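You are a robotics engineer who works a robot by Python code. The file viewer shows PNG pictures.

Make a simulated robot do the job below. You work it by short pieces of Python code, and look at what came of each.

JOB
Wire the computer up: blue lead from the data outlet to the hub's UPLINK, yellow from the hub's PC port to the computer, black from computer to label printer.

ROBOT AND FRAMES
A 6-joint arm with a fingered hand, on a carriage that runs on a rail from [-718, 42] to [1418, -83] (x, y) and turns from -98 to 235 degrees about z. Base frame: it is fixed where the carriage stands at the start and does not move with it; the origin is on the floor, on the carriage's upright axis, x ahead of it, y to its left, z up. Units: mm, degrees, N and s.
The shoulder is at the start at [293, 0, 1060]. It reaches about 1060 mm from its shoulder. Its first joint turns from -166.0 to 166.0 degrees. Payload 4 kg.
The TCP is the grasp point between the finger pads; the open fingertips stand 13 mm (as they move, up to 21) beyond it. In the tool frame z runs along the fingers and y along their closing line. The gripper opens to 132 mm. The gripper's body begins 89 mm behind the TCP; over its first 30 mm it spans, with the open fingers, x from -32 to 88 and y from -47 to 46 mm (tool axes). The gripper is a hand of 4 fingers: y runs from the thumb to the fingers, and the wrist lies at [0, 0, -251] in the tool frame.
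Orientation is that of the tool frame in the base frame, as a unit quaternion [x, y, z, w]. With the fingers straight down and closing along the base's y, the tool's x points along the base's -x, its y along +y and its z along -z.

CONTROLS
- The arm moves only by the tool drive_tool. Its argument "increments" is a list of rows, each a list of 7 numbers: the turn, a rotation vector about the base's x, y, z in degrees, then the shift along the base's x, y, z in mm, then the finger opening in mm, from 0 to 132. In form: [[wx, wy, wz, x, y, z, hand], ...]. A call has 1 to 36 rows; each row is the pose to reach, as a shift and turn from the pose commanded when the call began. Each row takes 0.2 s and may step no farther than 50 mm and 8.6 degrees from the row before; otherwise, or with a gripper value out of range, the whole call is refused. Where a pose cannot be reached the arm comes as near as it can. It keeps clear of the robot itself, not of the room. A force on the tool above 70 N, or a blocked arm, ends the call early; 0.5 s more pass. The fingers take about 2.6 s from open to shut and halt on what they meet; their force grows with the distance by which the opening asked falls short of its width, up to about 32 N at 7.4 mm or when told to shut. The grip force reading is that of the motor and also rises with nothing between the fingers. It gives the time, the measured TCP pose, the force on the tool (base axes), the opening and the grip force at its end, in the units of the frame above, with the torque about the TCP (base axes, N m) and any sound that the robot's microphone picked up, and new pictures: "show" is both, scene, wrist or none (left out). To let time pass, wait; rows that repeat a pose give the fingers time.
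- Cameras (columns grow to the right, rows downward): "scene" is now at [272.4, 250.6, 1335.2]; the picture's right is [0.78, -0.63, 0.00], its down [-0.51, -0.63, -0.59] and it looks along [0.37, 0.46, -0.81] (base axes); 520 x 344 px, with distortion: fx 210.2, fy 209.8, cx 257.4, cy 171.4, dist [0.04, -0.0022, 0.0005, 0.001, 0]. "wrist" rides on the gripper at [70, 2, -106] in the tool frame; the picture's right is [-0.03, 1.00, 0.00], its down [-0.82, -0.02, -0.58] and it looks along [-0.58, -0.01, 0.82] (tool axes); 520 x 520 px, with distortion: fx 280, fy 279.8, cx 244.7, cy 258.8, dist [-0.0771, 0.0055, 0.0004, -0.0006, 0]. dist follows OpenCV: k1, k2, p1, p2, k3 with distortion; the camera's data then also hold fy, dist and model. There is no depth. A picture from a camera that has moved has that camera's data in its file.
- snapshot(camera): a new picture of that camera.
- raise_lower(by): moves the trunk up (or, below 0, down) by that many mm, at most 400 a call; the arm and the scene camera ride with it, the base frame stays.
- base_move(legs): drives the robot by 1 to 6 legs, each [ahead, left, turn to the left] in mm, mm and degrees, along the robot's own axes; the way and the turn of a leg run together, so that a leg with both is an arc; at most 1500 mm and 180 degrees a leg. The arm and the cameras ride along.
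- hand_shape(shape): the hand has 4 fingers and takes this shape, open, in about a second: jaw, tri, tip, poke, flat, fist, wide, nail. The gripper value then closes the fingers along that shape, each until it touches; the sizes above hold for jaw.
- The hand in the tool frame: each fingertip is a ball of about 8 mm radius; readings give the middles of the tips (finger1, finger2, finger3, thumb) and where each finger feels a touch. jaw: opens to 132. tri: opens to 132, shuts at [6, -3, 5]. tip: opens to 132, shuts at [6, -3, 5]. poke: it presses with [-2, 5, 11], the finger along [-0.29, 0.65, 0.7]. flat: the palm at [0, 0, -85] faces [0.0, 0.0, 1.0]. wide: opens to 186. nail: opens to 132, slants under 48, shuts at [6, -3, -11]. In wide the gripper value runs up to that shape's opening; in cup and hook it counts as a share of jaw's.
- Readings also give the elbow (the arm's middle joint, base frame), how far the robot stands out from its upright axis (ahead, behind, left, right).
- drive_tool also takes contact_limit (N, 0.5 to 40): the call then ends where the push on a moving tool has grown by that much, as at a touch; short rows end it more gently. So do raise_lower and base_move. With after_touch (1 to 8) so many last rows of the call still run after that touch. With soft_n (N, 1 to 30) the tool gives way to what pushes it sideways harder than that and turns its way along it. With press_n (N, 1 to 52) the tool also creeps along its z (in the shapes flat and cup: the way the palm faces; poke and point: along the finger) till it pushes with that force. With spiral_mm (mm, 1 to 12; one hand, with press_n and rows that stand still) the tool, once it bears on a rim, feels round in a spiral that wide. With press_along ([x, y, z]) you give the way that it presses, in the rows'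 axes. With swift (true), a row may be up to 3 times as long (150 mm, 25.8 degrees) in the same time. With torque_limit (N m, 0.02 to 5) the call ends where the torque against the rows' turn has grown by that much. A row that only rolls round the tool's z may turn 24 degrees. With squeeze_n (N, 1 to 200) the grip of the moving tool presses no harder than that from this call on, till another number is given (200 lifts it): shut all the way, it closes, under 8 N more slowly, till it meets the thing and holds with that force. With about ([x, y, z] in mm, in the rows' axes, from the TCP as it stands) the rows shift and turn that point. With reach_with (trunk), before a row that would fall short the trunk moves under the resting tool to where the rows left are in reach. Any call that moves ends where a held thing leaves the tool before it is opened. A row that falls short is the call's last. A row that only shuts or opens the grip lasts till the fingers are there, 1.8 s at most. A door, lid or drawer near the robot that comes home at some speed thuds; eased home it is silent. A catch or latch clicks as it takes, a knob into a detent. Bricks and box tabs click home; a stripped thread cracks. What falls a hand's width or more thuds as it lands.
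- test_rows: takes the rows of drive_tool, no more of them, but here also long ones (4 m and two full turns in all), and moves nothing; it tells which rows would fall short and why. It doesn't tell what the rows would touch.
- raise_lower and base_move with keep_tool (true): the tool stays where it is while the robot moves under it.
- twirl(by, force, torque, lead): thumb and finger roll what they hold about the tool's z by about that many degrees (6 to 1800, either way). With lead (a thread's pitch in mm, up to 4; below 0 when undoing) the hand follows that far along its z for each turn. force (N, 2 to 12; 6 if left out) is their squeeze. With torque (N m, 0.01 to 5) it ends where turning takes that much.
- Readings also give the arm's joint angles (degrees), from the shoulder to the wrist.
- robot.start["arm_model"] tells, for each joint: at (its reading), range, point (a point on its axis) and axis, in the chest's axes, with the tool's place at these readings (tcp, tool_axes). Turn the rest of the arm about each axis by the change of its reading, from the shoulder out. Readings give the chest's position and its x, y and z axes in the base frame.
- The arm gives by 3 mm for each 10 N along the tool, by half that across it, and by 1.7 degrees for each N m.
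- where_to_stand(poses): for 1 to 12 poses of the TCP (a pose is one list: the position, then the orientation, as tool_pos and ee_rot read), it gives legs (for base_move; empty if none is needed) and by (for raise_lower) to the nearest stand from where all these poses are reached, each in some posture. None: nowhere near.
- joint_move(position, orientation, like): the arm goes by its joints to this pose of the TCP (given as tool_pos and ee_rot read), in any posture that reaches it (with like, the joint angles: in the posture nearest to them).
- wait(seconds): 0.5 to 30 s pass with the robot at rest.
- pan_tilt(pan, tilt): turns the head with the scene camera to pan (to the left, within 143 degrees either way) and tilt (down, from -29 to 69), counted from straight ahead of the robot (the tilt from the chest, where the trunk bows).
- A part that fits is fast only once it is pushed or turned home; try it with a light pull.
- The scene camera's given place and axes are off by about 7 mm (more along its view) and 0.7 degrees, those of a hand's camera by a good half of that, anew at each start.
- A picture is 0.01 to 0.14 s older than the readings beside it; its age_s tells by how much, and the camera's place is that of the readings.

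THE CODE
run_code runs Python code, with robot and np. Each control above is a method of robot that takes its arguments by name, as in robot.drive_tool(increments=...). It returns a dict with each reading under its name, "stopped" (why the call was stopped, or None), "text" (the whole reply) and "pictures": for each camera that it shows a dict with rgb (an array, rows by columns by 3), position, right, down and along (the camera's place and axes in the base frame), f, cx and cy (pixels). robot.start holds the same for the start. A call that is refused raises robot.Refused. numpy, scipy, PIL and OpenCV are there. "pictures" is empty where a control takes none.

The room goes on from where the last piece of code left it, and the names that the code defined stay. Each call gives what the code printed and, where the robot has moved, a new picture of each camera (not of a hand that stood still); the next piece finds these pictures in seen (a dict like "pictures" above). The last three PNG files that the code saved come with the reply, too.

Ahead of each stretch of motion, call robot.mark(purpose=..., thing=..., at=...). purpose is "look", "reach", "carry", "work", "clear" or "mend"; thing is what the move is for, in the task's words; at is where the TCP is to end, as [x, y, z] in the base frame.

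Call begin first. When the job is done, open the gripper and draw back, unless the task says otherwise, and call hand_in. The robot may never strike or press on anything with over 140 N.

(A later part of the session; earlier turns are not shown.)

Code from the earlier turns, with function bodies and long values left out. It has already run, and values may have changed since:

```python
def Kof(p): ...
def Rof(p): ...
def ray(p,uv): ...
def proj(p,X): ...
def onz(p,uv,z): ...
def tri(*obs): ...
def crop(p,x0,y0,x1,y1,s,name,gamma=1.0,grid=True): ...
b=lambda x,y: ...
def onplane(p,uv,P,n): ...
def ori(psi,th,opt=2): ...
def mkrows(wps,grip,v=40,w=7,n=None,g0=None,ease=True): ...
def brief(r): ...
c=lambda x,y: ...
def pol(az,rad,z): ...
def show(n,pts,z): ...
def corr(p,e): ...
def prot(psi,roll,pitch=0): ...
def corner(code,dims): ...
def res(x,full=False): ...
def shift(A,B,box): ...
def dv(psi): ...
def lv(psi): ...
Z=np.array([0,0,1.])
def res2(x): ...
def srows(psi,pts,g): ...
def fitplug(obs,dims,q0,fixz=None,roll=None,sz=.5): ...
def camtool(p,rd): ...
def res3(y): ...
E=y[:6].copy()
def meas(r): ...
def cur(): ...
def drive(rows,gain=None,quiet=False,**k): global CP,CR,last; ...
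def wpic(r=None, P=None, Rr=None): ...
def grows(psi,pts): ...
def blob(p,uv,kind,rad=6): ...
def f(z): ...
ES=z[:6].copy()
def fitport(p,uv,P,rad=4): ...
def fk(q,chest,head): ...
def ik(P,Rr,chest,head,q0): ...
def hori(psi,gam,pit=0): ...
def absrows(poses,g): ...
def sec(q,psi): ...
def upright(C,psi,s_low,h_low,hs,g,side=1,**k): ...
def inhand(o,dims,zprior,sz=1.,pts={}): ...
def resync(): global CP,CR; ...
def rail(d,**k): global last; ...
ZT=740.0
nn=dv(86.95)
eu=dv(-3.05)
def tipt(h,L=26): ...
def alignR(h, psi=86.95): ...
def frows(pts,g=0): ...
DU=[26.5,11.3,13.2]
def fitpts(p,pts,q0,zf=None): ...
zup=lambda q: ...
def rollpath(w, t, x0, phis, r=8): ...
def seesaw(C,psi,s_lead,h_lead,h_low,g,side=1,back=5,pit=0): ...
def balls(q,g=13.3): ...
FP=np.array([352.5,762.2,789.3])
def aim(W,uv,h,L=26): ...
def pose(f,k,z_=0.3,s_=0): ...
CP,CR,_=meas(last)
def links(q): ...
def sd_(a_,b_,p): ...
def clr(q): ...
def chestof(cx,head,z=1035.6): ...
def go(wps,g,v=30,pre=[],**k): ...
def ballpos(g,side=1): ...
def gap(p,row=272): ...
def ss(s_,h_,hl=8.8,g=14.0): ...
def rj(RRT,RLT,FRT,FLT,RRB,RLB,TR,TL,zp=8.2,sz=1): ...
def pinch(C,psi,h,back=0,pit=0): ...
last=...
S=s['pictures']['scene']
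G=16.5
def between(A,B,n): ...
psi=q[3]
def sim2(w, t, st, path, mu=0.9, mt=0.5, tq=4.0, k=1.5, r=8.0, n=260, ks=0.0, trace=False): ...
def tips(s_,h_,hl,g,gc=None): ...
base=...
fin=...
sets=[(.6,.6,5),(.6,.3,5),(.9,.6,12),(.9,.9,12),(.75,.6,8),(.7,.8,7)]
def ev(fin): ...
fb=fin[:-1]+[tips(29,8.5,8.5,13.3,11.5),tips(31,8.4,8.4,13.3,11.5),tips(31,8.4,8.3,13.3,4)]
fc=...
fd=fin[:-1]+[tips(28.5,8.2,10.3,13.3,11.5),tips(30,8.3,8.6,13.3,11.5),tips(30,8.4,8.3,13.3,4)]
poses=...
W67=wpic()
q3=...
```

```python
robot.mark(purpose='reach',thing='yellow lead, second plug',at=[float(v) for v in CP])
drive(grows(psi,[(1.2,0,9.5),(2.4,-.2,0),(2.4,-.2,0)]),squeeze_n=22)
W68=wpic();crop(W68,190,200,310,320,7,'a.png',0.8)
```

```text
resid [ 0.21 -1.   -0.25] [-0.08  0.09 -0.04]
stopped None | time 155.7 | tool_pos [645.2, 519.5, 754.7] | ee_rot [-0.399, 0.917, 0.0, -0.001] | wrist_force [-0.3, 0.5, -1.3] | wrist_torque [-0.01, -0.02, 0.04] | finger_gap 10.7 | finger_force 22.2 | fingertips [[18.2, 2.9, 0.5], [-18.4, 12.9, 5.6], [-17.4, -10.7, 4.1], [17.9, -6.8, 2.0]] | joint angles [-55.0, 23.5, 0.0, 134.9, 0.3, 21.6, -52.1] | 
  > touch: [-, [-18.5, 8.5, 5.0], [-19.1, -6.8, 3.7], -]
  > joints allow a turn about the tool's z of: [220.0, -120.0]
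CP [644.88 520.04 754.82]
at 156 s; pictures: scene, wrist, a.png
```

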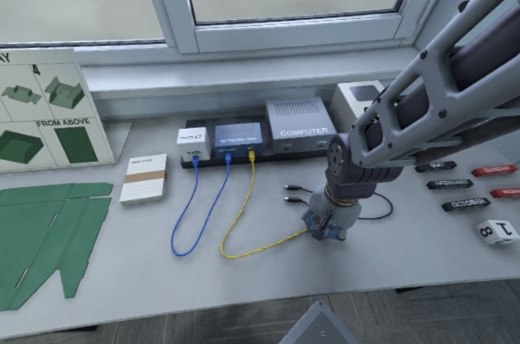

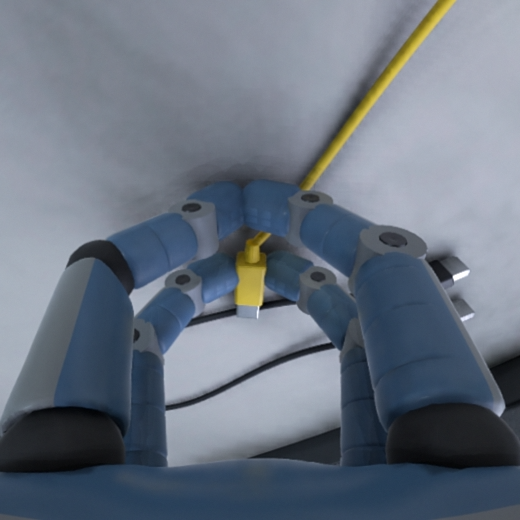

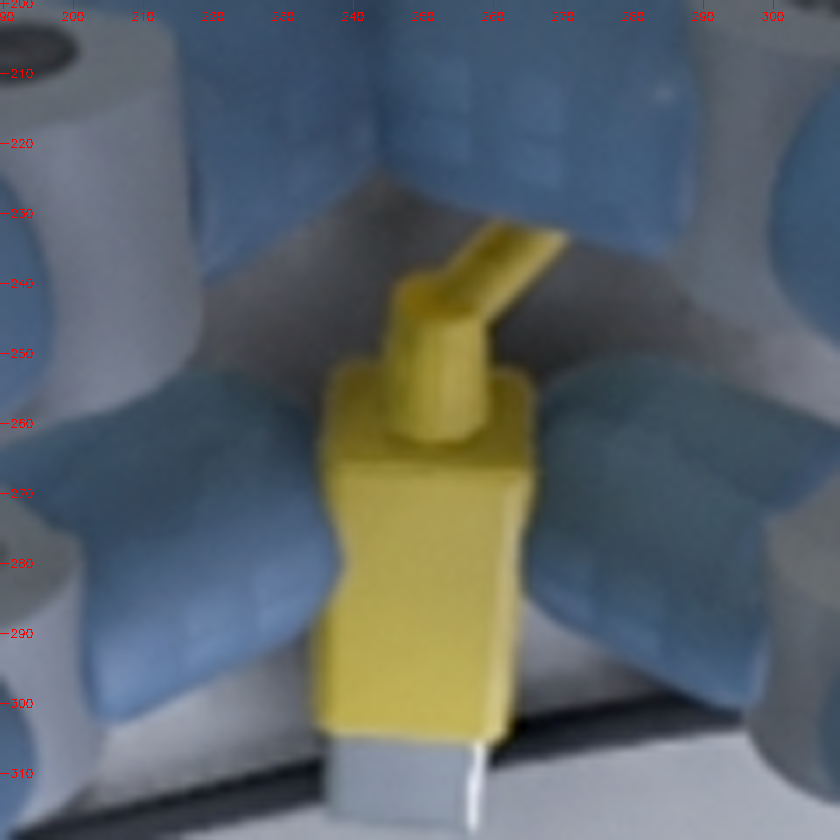

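```python
H=rj((236,266),(265.8,266.5),(234.5,304),(262.5,305.5),(236.5,251.5),(265.5,252),(236,316.5),(258.5,318.5))
Ri=alignR(H);print(np.degrees((Ri*hori(86.95,0).inv()).as_rotvec()))
Sc=corr(S,ES)
for nm,uv in dict(PC=(753/3,458/3),LAN=(860/3,447.5/3),USB1=(961.5/3,438/3),USB2=(1100/3,426.5/3)).items(): print(nm,onplane(Sc,np.array(uv)-1/3,FP,nn))
for nm,uv in dict(Anose=(853/3,598/3),Bnose=(853/3,562/3)).items(): print(nm,onz(Sc,np.array(uv)-1/3,748))
```

```text
in hand: centre [-24.83  -0.62   7.13] yaw,roll,pitch [-3.47  1.32 -1.95] rms 1.24
[ 1.83 -1.48  3.49]
PC [505.21 754.06 787.32]
LAN [610.07 748.48 788.64]
USB1 [710.14 743.14 789.08]
USB2 [847.57 735.82 787.33]
Anose [573.69 607.86 748.  ]
Bnose [582.35 644.96 748.  ]
at 156 s; pictures: none, as the robot has not moved
```

```python
Pp=np.array([611.3,748.4,789.])
T=Pp-14*nn-Ri.apply(tipt(H));print(T)
robot.mark(purpose='carry',thing='yellow lead, second plug to the computer LAN port',at=[float(v) for v in T])
wps=[(CP+[-4,2,16],CR),(np.array([590,548,795.]),hori(62,0)),(np.array([568,610,800.]),hori(76,0)),(T-28*nn-8*eu+2*Z,Ri),(T,Ri)]
go(wps,0,v=28)
W69=wpic();crop(W69,190,230,310,350,7,'a.png',0.7)
```

```text
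[608.58 683.4  795.3 ]
resid [-1.25 -1.06 -2.05] [-0.25 -0.03 -0.04]
stopped None | time 158.4 | tool_pos [608.1, 682.0, 792.7] | ee_rot [0.709, -0.704, -0.001, -0.019] | wrist_force [0.1, -0.1, -0.2] | wrist_torque [0.02, 0.0, 0.0] | finger_gap 10.7 | finger_force 21.8 | fingertips [[18.2, 2.9, 0.5], [-18.4, 12.9, 5.6], [-17.4, -10.7, 4.1], [17.9, -6.8, 2.0]] | joint angles [-61.1, 32.5, 0.0, 107.0, -2.4, 38.8, -87.2] | 
  > touch: [-, [-18.3, 8.5, 4.9], [-19.3, -6.4, 4.3], -]
  > joints allow a turn about the tool's z of: [260.0, -80.0]
CP [607.71 682.66 793.87]
at 158 s; pictures: scene, wrist, a.png
```

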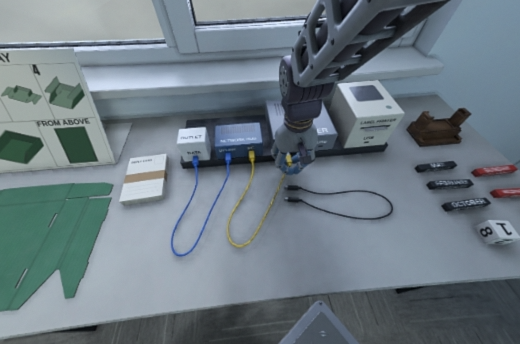

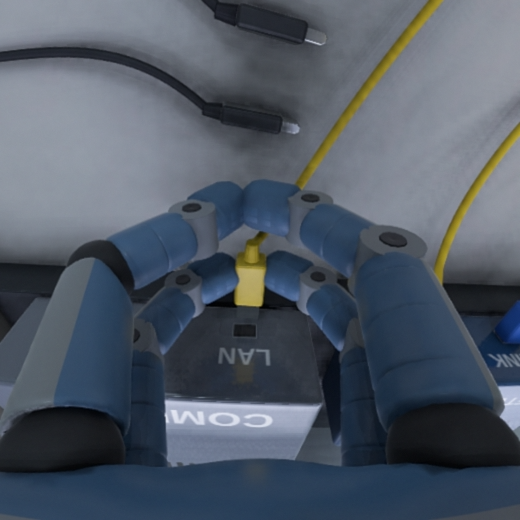

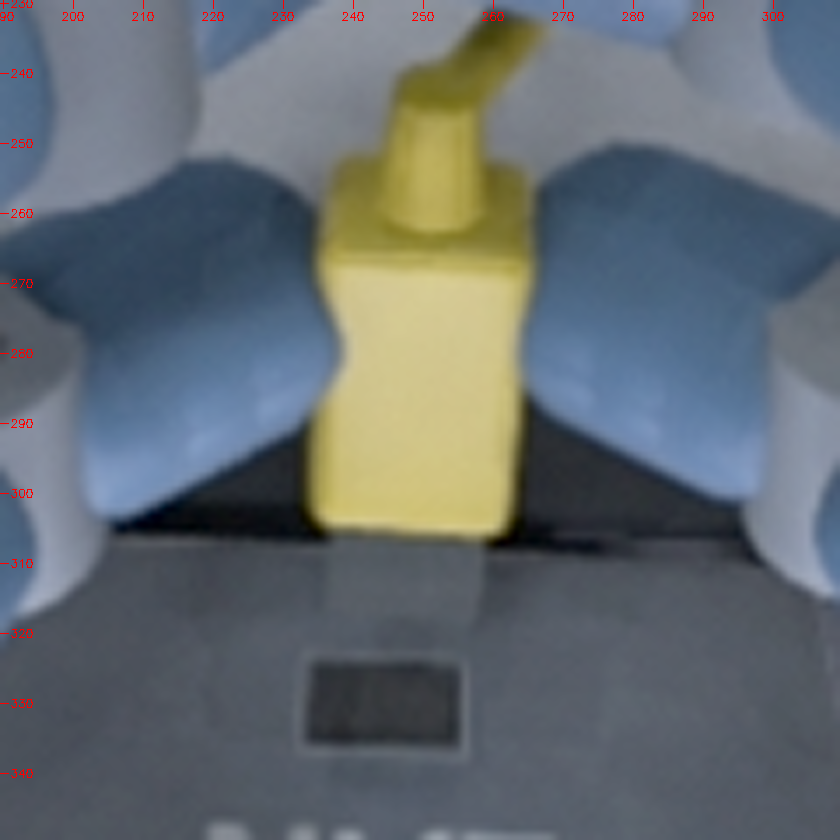

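```python
def stretch(p,x0,y0,x1,y1,sc,name,lo,hi):
    p2=dict(p);p2['rgb']=np.clip((p['rgb'].astype(float)-lo)/(hi-lo)*255,0,255).astype(np.uint8);crop(p2,x0,y0,x1,y1,sc,name,1.0)
stretch(W69,220,285,280,345,14,'a.png',30,100)
H2=rj((235,266.8),(265.8,267.5),(233.8,304.8),(262.8,306.3),(236.8,252),(265.2,253),(236.3,317.5),(258.3,318.5))
aim(W69,(244.5,330.2),H2);aim(W69,(244.5,330.2),H)
for uv in[(233.3,324),(255.8,324.3),(232.8,336),(255.8,336.5)]:print(onplane(corr(W69,E),uv,FP,nn))
print(np.degrees((alignR(H2)*CR.inv()).as_rotvec()))
```

```text
in hand: centre [-25.    -0.7    6.75] yaw,roll,pitch [-3.21  1.91 -2.24] rms 1.28
port [611.66 748.39 787.86] tip [609.67 733.82 787.67] ahead,right,up 14.652879486899 1.2112182502166566 0.18868859077031175
port [611.66 748.39 787.86] tip [609.71 733.66 787.41] ahead,right,up 14.815413176154916 1.159581484425061 0.4483409790539099
[618.66 748.02 783.44]
[604.79 748.76 782.97]
[618.47 748.03 792.49]
[604.86 748.75 792.19]
[ 0.44 -0.58 -0.22]
at 158 s; pictures: a.png
```

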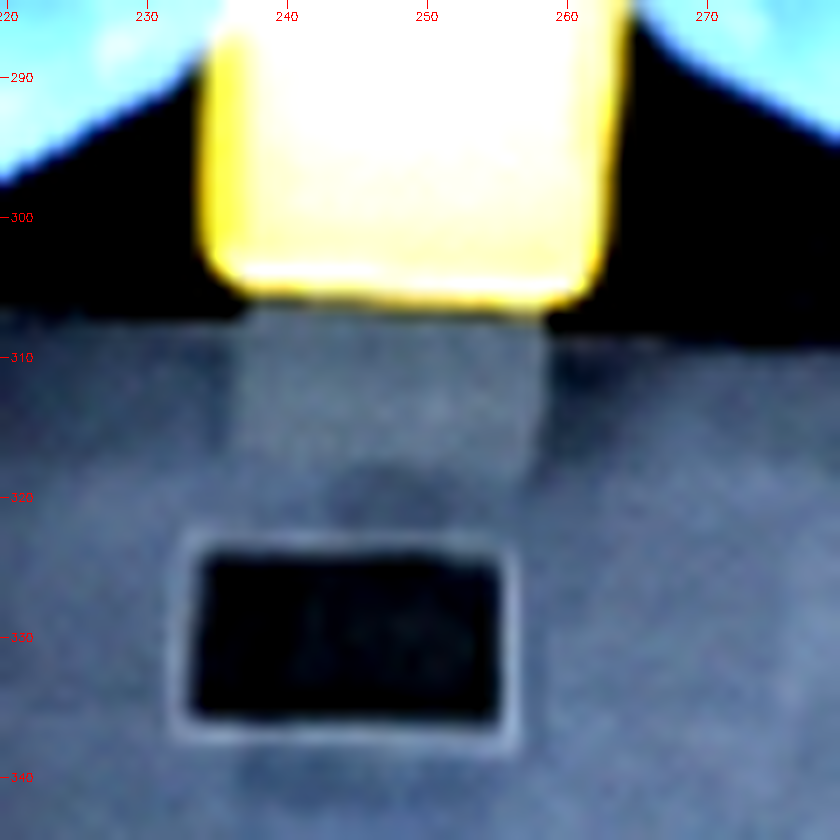

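```python
robot.mark(purpose='work',thing='yellow lead into the computer LAN port',at=[float(v) for v in CP+27*nn+1.2*eu])
P_in=CP.copy()
drive(frows([(4,.7,.2),(8,1.2,.3),(12,1.2,.3),(15,1.2,.3),(18,1.2,.3),(20.5,1.2,.3)]),contact_limit=6)
W70=wpic();crop(W70,190,230,310,350,7,'a.png',0.7);print((CP-P_in)@nn)
```

```text
resid [ 0.34 -0.33  1.23] [-0.08 -0.01 -0.09]
stopped None | time 160.0 | tool_pos [610.1, 702.5, 794.9] | ee_rot [0.709, -0.705, -0.001, -0.019] | wrist_force [-0.4, -5.5, 0.3] | wrist_torque [0.01, 0.02, 0.01] | finger_gap 10.7 | finger_force 22.3 | fingertips [[18.2, 2.9, 0.5], [-18.4, 12.9, 5.6], [-17.4, -10.7, 4.1], [17.9, -6.8, 2.0]] | joint angles [-60.8, 34.4, 0.0, 103.0, -2.3, 41.0, -87.5] | 
  > touch: [-, [-18.7, 8.3, 5.0], [-18.6, -7.2, 4.1], -]
  > joints allow a turn about the tool's z of: [260.0, -80.0]
CP [610.08 702.99 794.48]
20.422678298698745
at 160 s; pictures: scene, wrist, a.png
```

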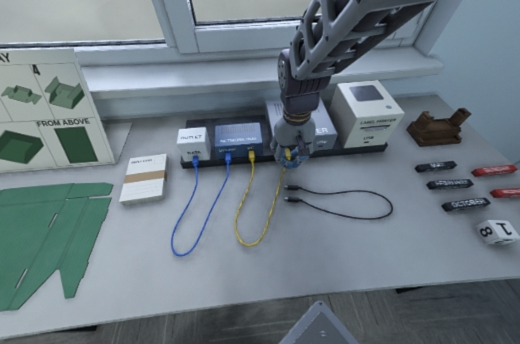

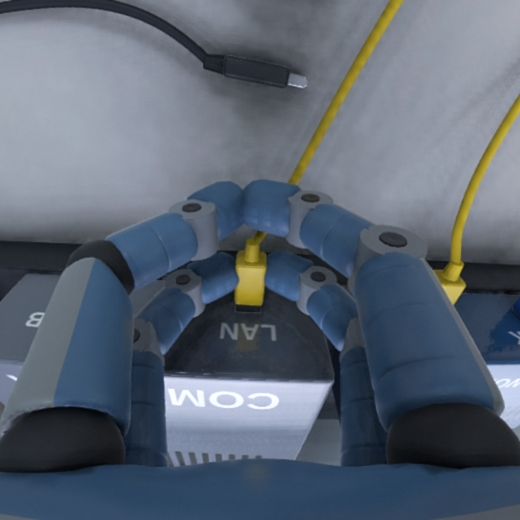

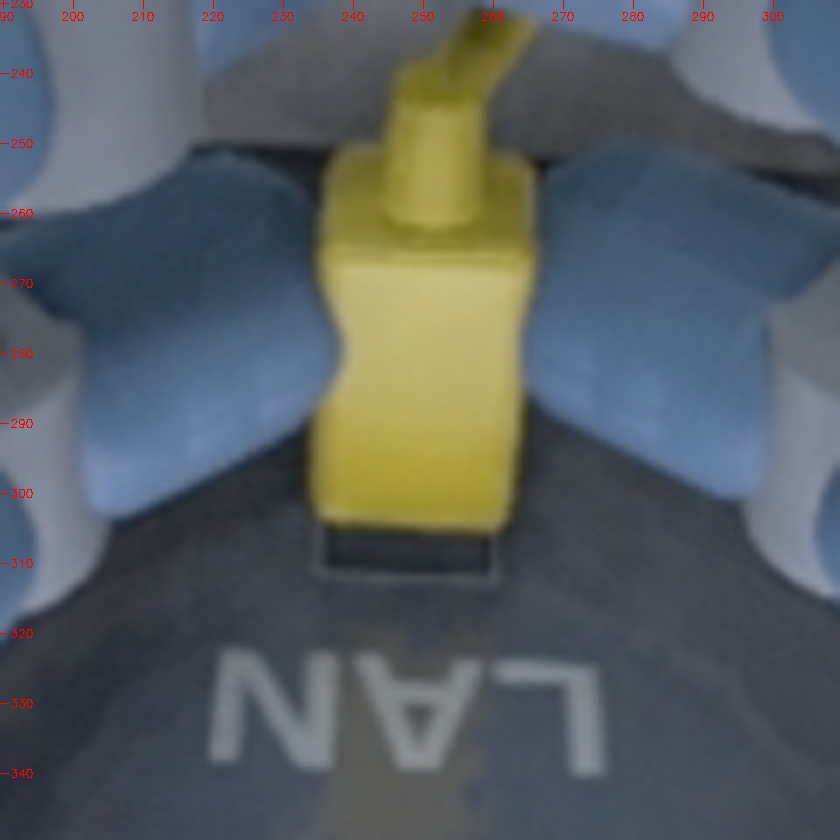

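```python
P_b=CP.copy()
drive(frows([(2.5,0,0),(5,0,0),(7.5,0,0),(9.5,0,0),(11.5,0,0)]),contact_limit=15)
print([l for l in last['text'].split('\n') if 'heard' in l or 'sound' in l]);print((CP-P_b)@nn)
W71=wpic();crop(W71,190,230,310,350,7,'a.png',0.7)
```

```text
resid [ 0.32 -4.2   0.17] [-0.3  -0.09  0.09]
stopped None | time 163.3 | tool_pos [611.2, 710.2, 794.9] | ee_rot [0.71, -0.704, 0.001, -0.018] | wrist_force [-1.6, -17.5, 2.9] | wrist_torque [-0.03, 0.02, 0.04] | finger_gap 10.8 | finger_force 21.9 | fingertips [[18.2, 2.9, 0.5], [-18.4, 12.9, 5.6], [-17.4, -10.7, 4.1], [17.9, -6.8, 2.0]] | joint angles [-60.7, 35.3, 0.0, 101.2, -2.3, 42.2, -87.8] | 
  > touch: [-, [-18.0, 7.9, 5.2], [-19.4, -7.0, 3.5], -]
  > joints allow a turn about the tool's z of: [260.0, -80.0]
  > heard: snap
CP [610.77 713.42 794.52]
['heard: snap']
10.45670861394219
at 163 s; pictures: scene, wrist, a.png
```

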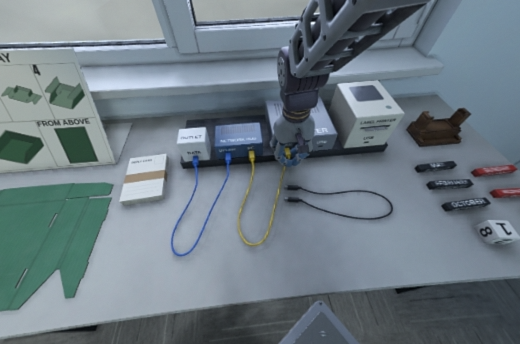

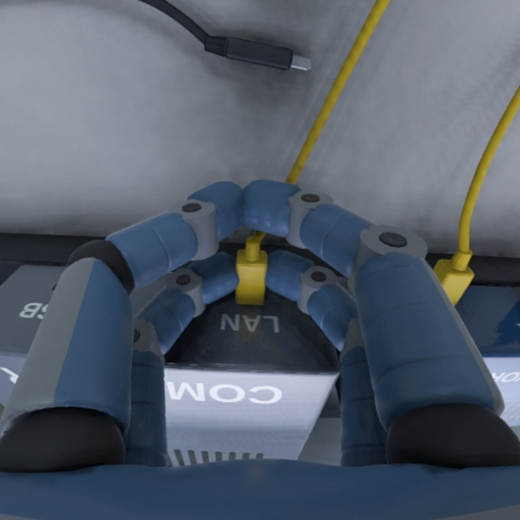

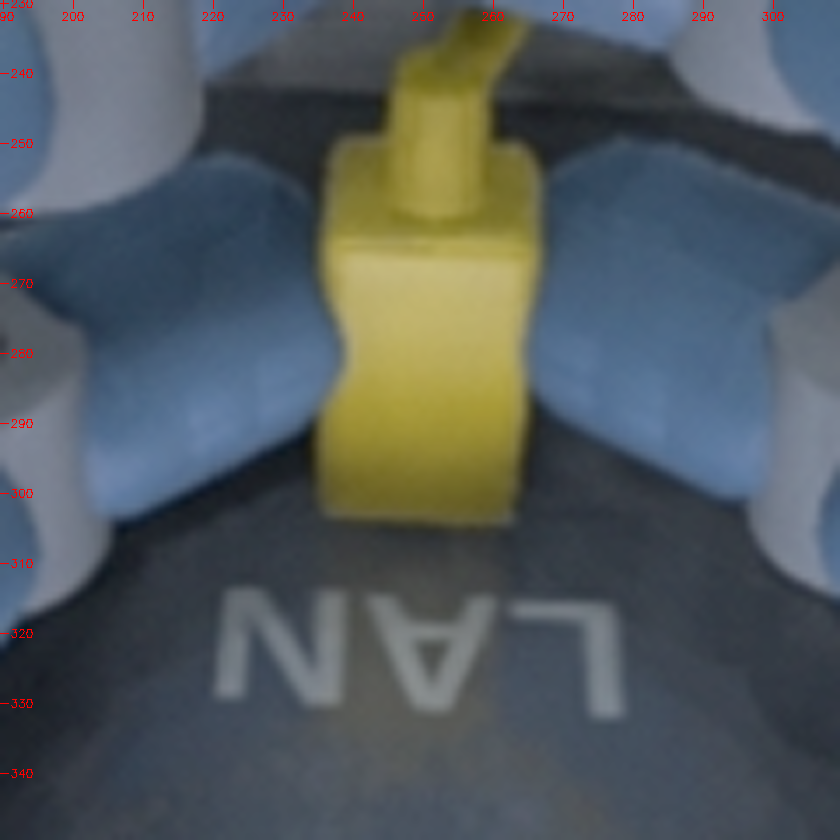

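```python
drive(frows([(-2.5,0,0),(-5,0,0),(-6.5,0,0)]))
W72=wpic();crop(W72,190,230,310,350,7,'a.png',0.7)
crop(W69,190,-0,340,150,7,'b.png',0.6)
s=robot.snapshot(camera='scene');S=s['pictures']['scene'];crop(S,260,160,410,240,10,'c.png',0.8)
```

```text
resid [ 0.7   1.81 -0.27] [0.2  0.02 0.15]
stopped None | time 166.1 | tool_pos [611.5, 709.0, 794.3] | ee_rot [0.71, -0.703, -0.002, -0.02] | wrist_force [-2.4, -1.7, -0.8] | wrist_torque [-0.05, 0.01, 0.02] | finger_gap 10.7 | finger_force 22.0 | fingertips [[18.2, 2.9, 0.5], [-18.4, 12.9, 5.6], [-17.4, -10.7, 4.1], [17.9, -6.8, 2.0]] | joint angles [-60.6, 34.9, 0.0, 102.0, -2.3, 41.3, -87.8] | 
  > touch: [-, [-17.7, 7.6, 5.5], [-18.6, -5.3, 4.3], -]
  > joints allow a turn about the tool's z of: [260.0, -80.0]
CP [610.6  707.39 794.45]
at 167 s; pictures: scene, wrist, a.png, b.png, c.png
```

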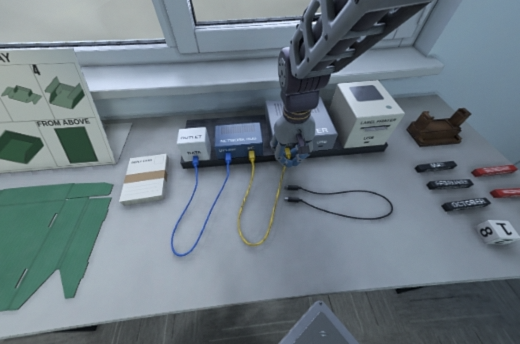

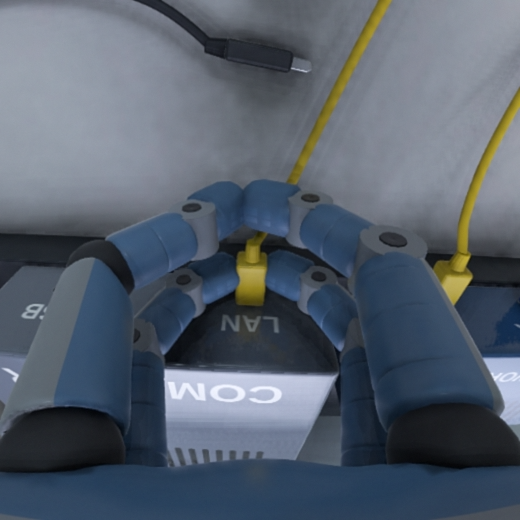

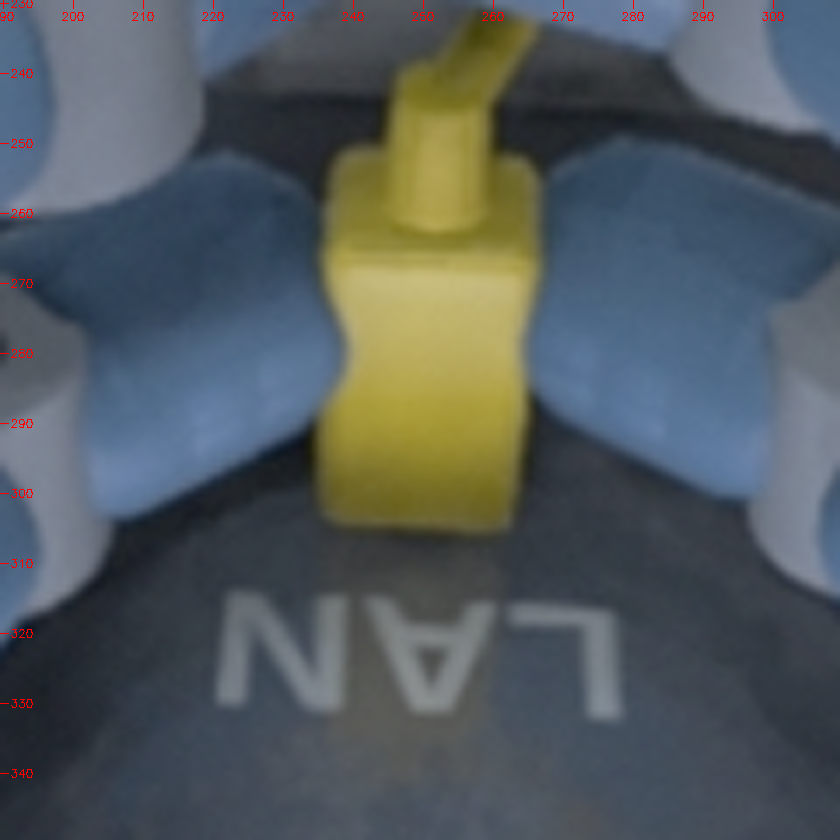

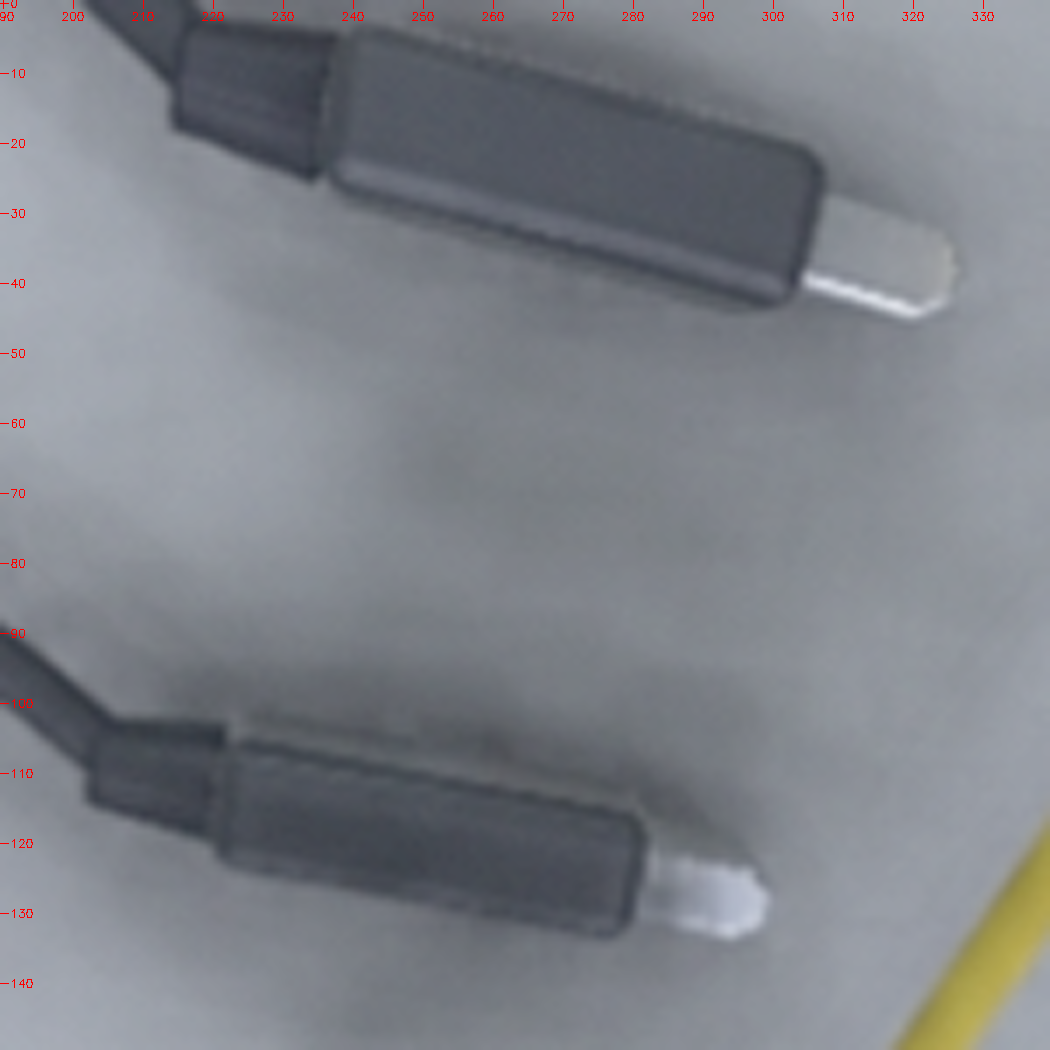

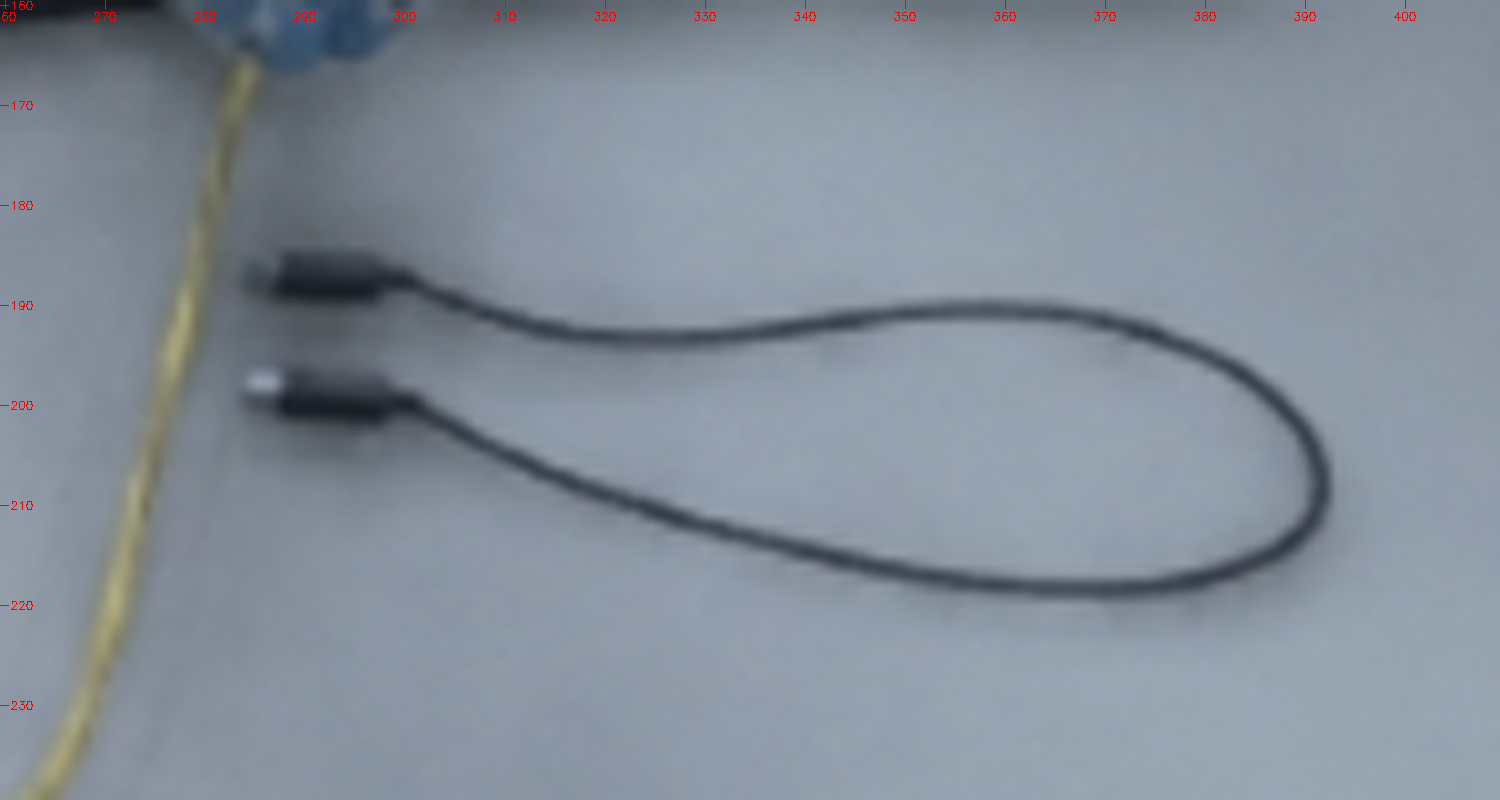

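```python
drive(frows([(-1.2,0,0),(-2.2,0,0)]))
W73=wpic();crop(W73,190,230,310,350,7,'a.png',0.7)
DB=[28.5,7,15]
for nm,pts in dict(B=[(221,113.5),(281,125),(299,128.5)],A=[(237,20),(304,37),(325,40)]).items():
    X=[onz(corr(W69,E),np.array(p_),z_) for p_,z_ in zip(pts,(755,755,752))];print(nm,np.round(X,1),np.degrees(np.arctan2(*(X[1]-X[0])[1::-1])))
Sc=corr(S,ES)
for nm,uv in dict(bend=(392,208),lab1=(416,168),lab2=(427,186),lab3=(442,208),die=(478,232),stand=(408,138)).items(): print(nm,onz(Sc,np.array(uv,float),745))
```

```text
resid [0.89 3.25 0.05] [0.3  0.02 0.03]
stopped None | time 169.4 | tool_pos [611.7, 708.6, 794.5] | ee_rot [0.71, -0.704, -0.003, -0.021] | wrist_force [-2.2, 1.9, -1.1] | wrist_torque [-0.03, -0.03, 0.06] | finger_gap 10.7 | finger_force 21.9 | fingertips [[18.2, 2.9, 0.5], [-18.4, 12.9, 5.6], [-17.4, -10.7, 4.1], [17.9, -6.8, 2.0]] | joint angles [-60.6, 34.8, 0.0, 102.2, -2.3, 41.2, -87.8] | 
  > touch: [-, [-17.9, 8.0, 5.0], [-18.8, -5.9, 4.0], -]
  > joints allow a turn about the tool's z of: [260.0, -80.0]
CP [610.71 706.   794.47]
B [[621.2 634.9 755. ]
 [593.4 640.2 755. ]
 [584.3 642.5 752. ]] 169.12901821146568
A [[612.7 599.6 755. ]
 [585.6 605.6 755. ]
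 [576.3 606.5 752. ]] 167.4862255623889
bend [837.99 540.58 745.  ]
lab1 [970.   648.91 745.  ]
lab2 [961.73 587.83 745.  ]
lab3 [956.22 522.41 745.  ]
die [992.48 455.31 745.  ]
stand [1016.67  765.19  745.  ]
at 169 s; pictures: scene, wrist, a.png
```

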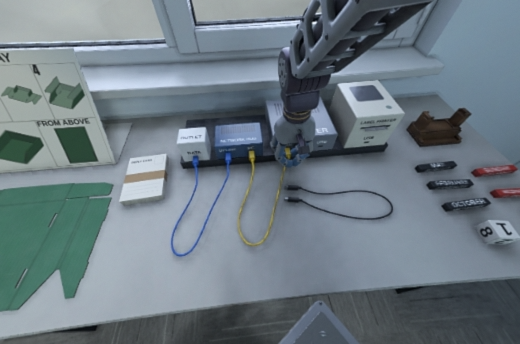

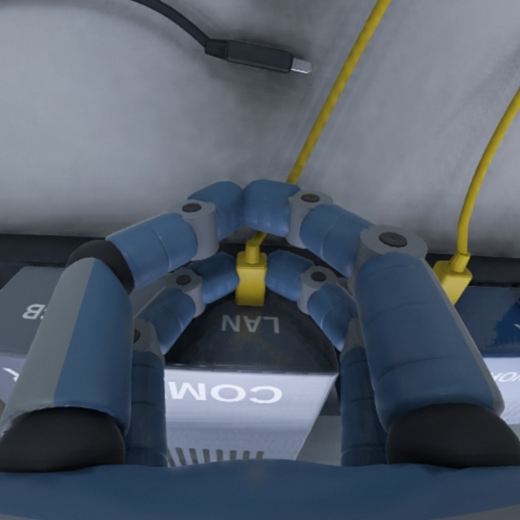

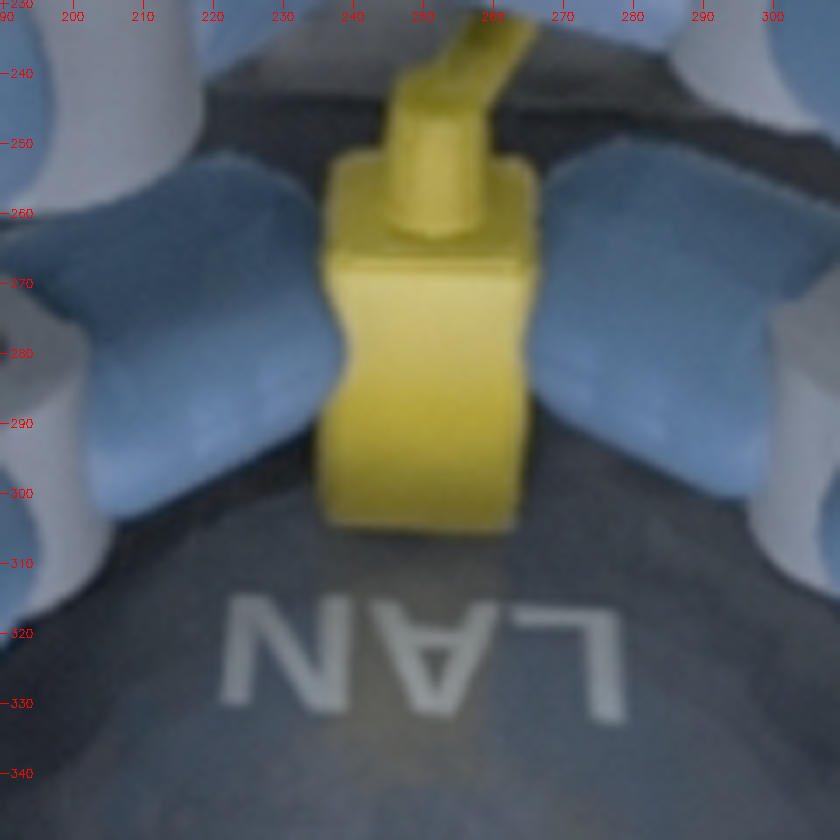

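```python
CB=np.array([607.3,637.5,747.7]);psB=162
robot.mark(purpose='clear',thing='yellow lead',at=[float(v) for v in CP+[0,-12,25]])
p0=CP.copy()
pre=frows([(1,0,0)],22)
Ph,Rh=pinch(CB,psB,34,5,-15)
rows=mkrows([(p0+[0,-3,14],CR),(p0+[2,-16,28],hori(95,0)),(np.array([620,660,815.]),hori(135,0,-8)),(Ph,Rh)],22,v=30)
t=robot.test_rows(increments=pre+rows)['text'];print(t,len(rows))
if t.startswith('every'):
    drive(pre,quiet=True,show='none');print(last['finger_gap'],last['wrist_force'])
    CP=np.array(last['tool_pos']);CP[:]=p0+nn
    robot.mark(purpose='reach',thing='black lead, printer plug',at=[float(v) for v in Ph])
    go([(p0+[0,-3,14],CR),(p0+[2,-16,28],hori(95,0)),(np.array([620,660,815.]),hori(135,0,-8)),(Ph,Rh)],22,v=30)
    W74=wpic();crop(W74,180,190,320,330,7,'a.png',0.7)
```

```text
every row is in reach
fingertips at the last pose, as now bent (base frame): [[643.0, 623.0, 789.0], [608.0, 624.0, 776.0], [615.0, 647.0, 777.0], [647.0, 633.0, 788.0]] 14
20.5 [0.2, -0.8, 1.1]
resid [-0.31  1.1   0.76] [-0.11  0.35 -0.14]
stopped None | time 173.3 | tool_pos [627.1, 632.1, 785.4] | ee_rot [0.979, -0.156, 0.126, 0.022] | wrist_force [-0.8, -0.9, 0.1] | wrist_torque [0.0, -0.02, 0.01] | finger_gap 22.0 | finger_force 0.1 | fingertips [[18.7, 18.6, 4.3], [-17.9, 18.2, 4.6], [-18.2, -18.6, 4.4], [17.5, -19.2, 4.9]] | joint angles [-64.8, 32.1, 0.0, 111.3, -19.3, 44.4, -142.0] | 
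  > joints allow a turn about the tool's z of: [310.0, -30.0]
CP [627.14 631.75 785.32]
at 173 s; pictures: scene, wrist, a.png
```

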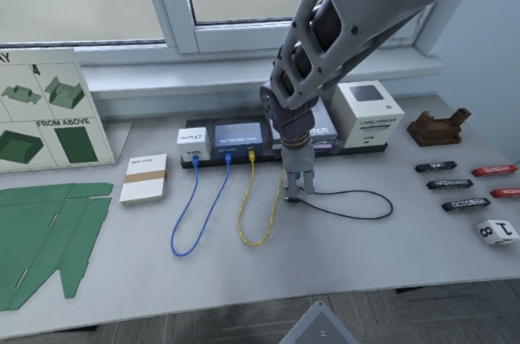

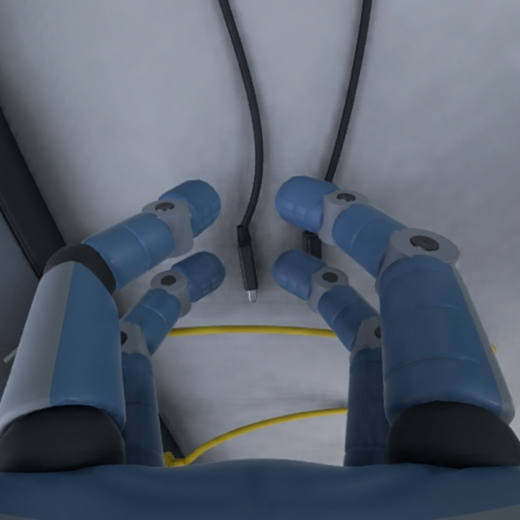

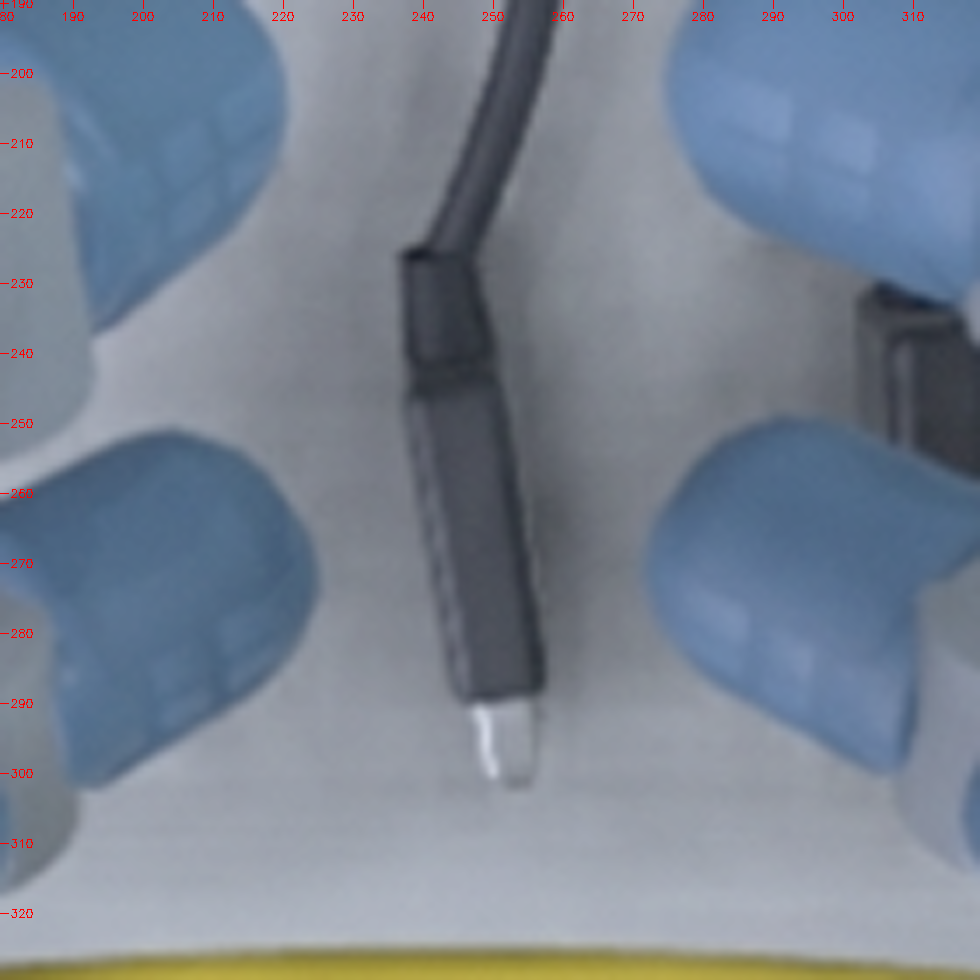

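```python
qB=fitplug([(W74,dict(RRT=(238,246.5),RLT=(251,245.5),FRT=(245,289.5),FLT=(257.3,288.8)))],DB,[607,637,747,169,0,0],ZT+7.6,0)
Pg,Rg=pinch(qB[:3],166,10,4,-15)
robot.mark(purpose='reach',thing='black lead, printer plug',at=[float(v) for v in Pg])
ps=between(cur(),(Pg,Rg),3)
rows=absrows(ps+[(Pg,Rg)],[19,16,14,0])
print(robot.test_rows(increments=rows)['text'][:40])
drive(rows,squeeze_n=12)
W75=wpic();crop(W75,180,190,320,330,7,'a.png',0.7)
```

```text
fit [605.56 640.07 747.34 168.55   1.02  -1.31] rms 0.97
every row is in reach
fingertips at the 
resid [ 0.04 -0.33  0.45] [ 0.08 -0.06  0.11]
stopped None | time 175.5 | tool_pos [625.0, 634.2, 760.8] | ee_rot [0.984, -0.12, 0.13, 0.015] | wrist_force [1.2, -0.5, 0.9] | wrist_torque [-0.02, -0.01, -0.02] | finger_gap 0.2 | finger_force 11.9 | fingertips [[17.7, 5.2, 4.0], [-17.4, 10.1, 5.1], [-18.0, -9.1, 5.1], [17.8, -4.8, 4.2]] | joint angles [-65.4, 34.5, 0.0, 112.0, -21.9, 40.7, -142.7] | 
  > touch: [-, [-18.5, 4.7, 5.2], [-17.6, -3.7, 6.0], -]
  > joints allow a turn about the tool's z of: [310.0, -30.0]
CP [625.07 635.13 760.9 ]
at 176 s; pictures: scene, wrist, a.png
```

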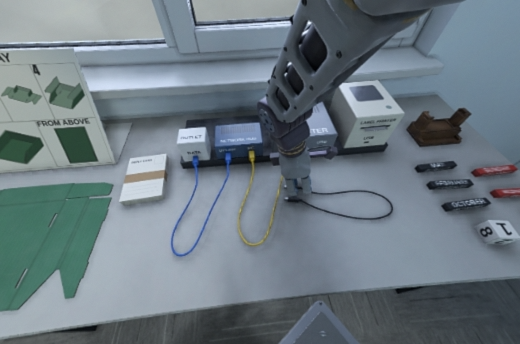

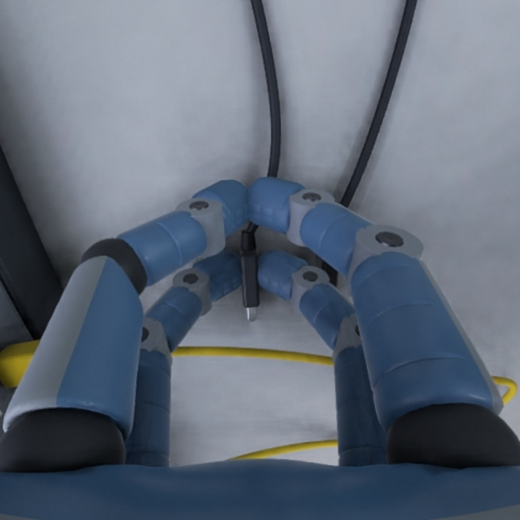

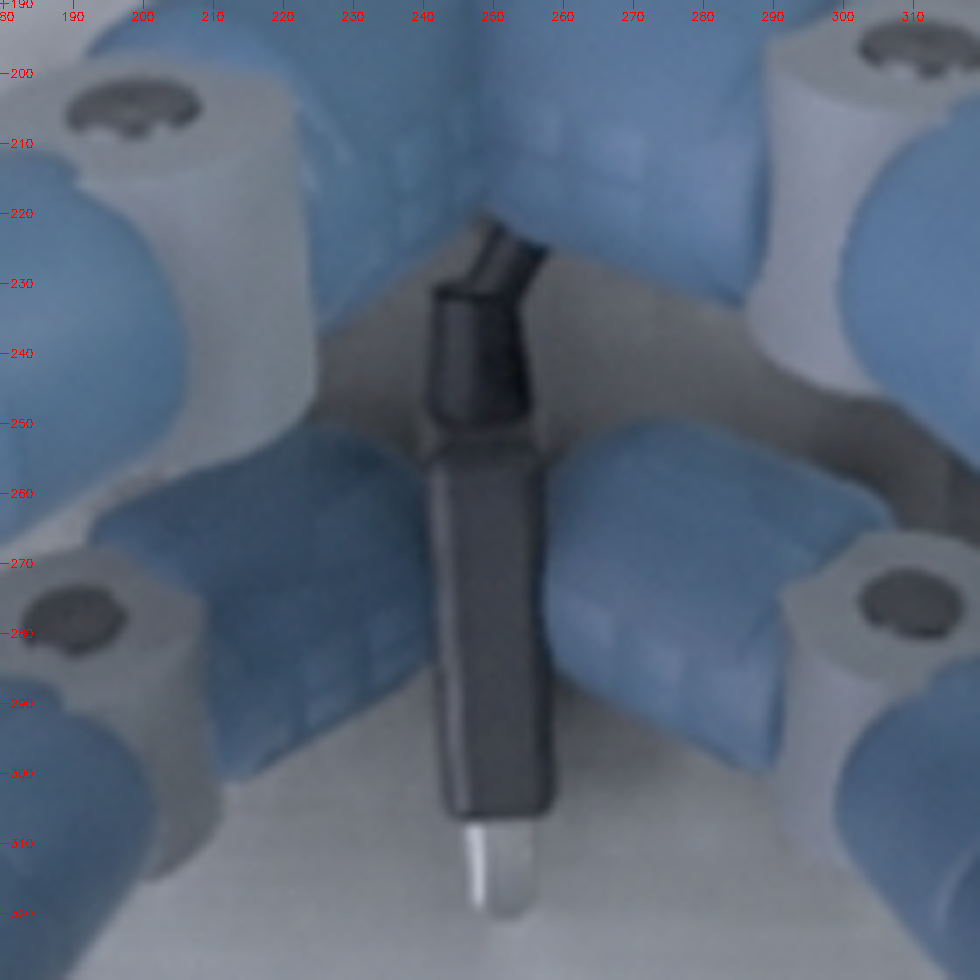

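```python
wps=[pinch([606,641],166,30,4,-15),pinch([655,668],150,62,4,-15),pinch([725,672],125,72,4,-15),pinch([790,648],104,55,4,-15),pinch([808,636],97,30,4,-15)]
robot.mark(purpose='carry',thing='black lead, printer plug',at=[float(v) for v in pinch([810,634],96,10,4,-15)[0]])
go(wps,0,v=28)
W76=wpic();crop(W76,180,190,320,330,7,'a.png',0.7)
S=robot.snapshot(camera='scene')['pictures']['scene'];crop(S,240,120,460,280,6,'b.png',0.8)
```

```text
resid [-0.64 -0.01  0.09] [-0.06  0.02  0.03]
stopped None | time 178.6 | tool_pos [809.4, 617.5, 780.2] | ee_rot [0.743, -0.657, 0.098, 0.087] | wrist_force [0.1, 0.3, -0.4] | wrist_torque [0.0, 0.03, -0.02] | finger_gap 0.2 | finger_force 13.0 | fingertips [[17.7, 5.2, 4.0], [-17.4, 10.1, 5.1], [-18.0, -9.1, 5.1], [17.8, -4.8, 4.2]] | joint angles [-40.5, 38.1, 0.0, 100.1, -7.9, 55.6, -111.0] | 
  > touch: [-, [-18.9, 5.3, 4.8], [-18.7, -3.8, 6.0], -]
  > joints allow a turn about the tool's z of: [280.0, -60.0]
CP [810.   616.05 780.85]
at 179 s; pictures: scene, wrist, a.png, b.png
```

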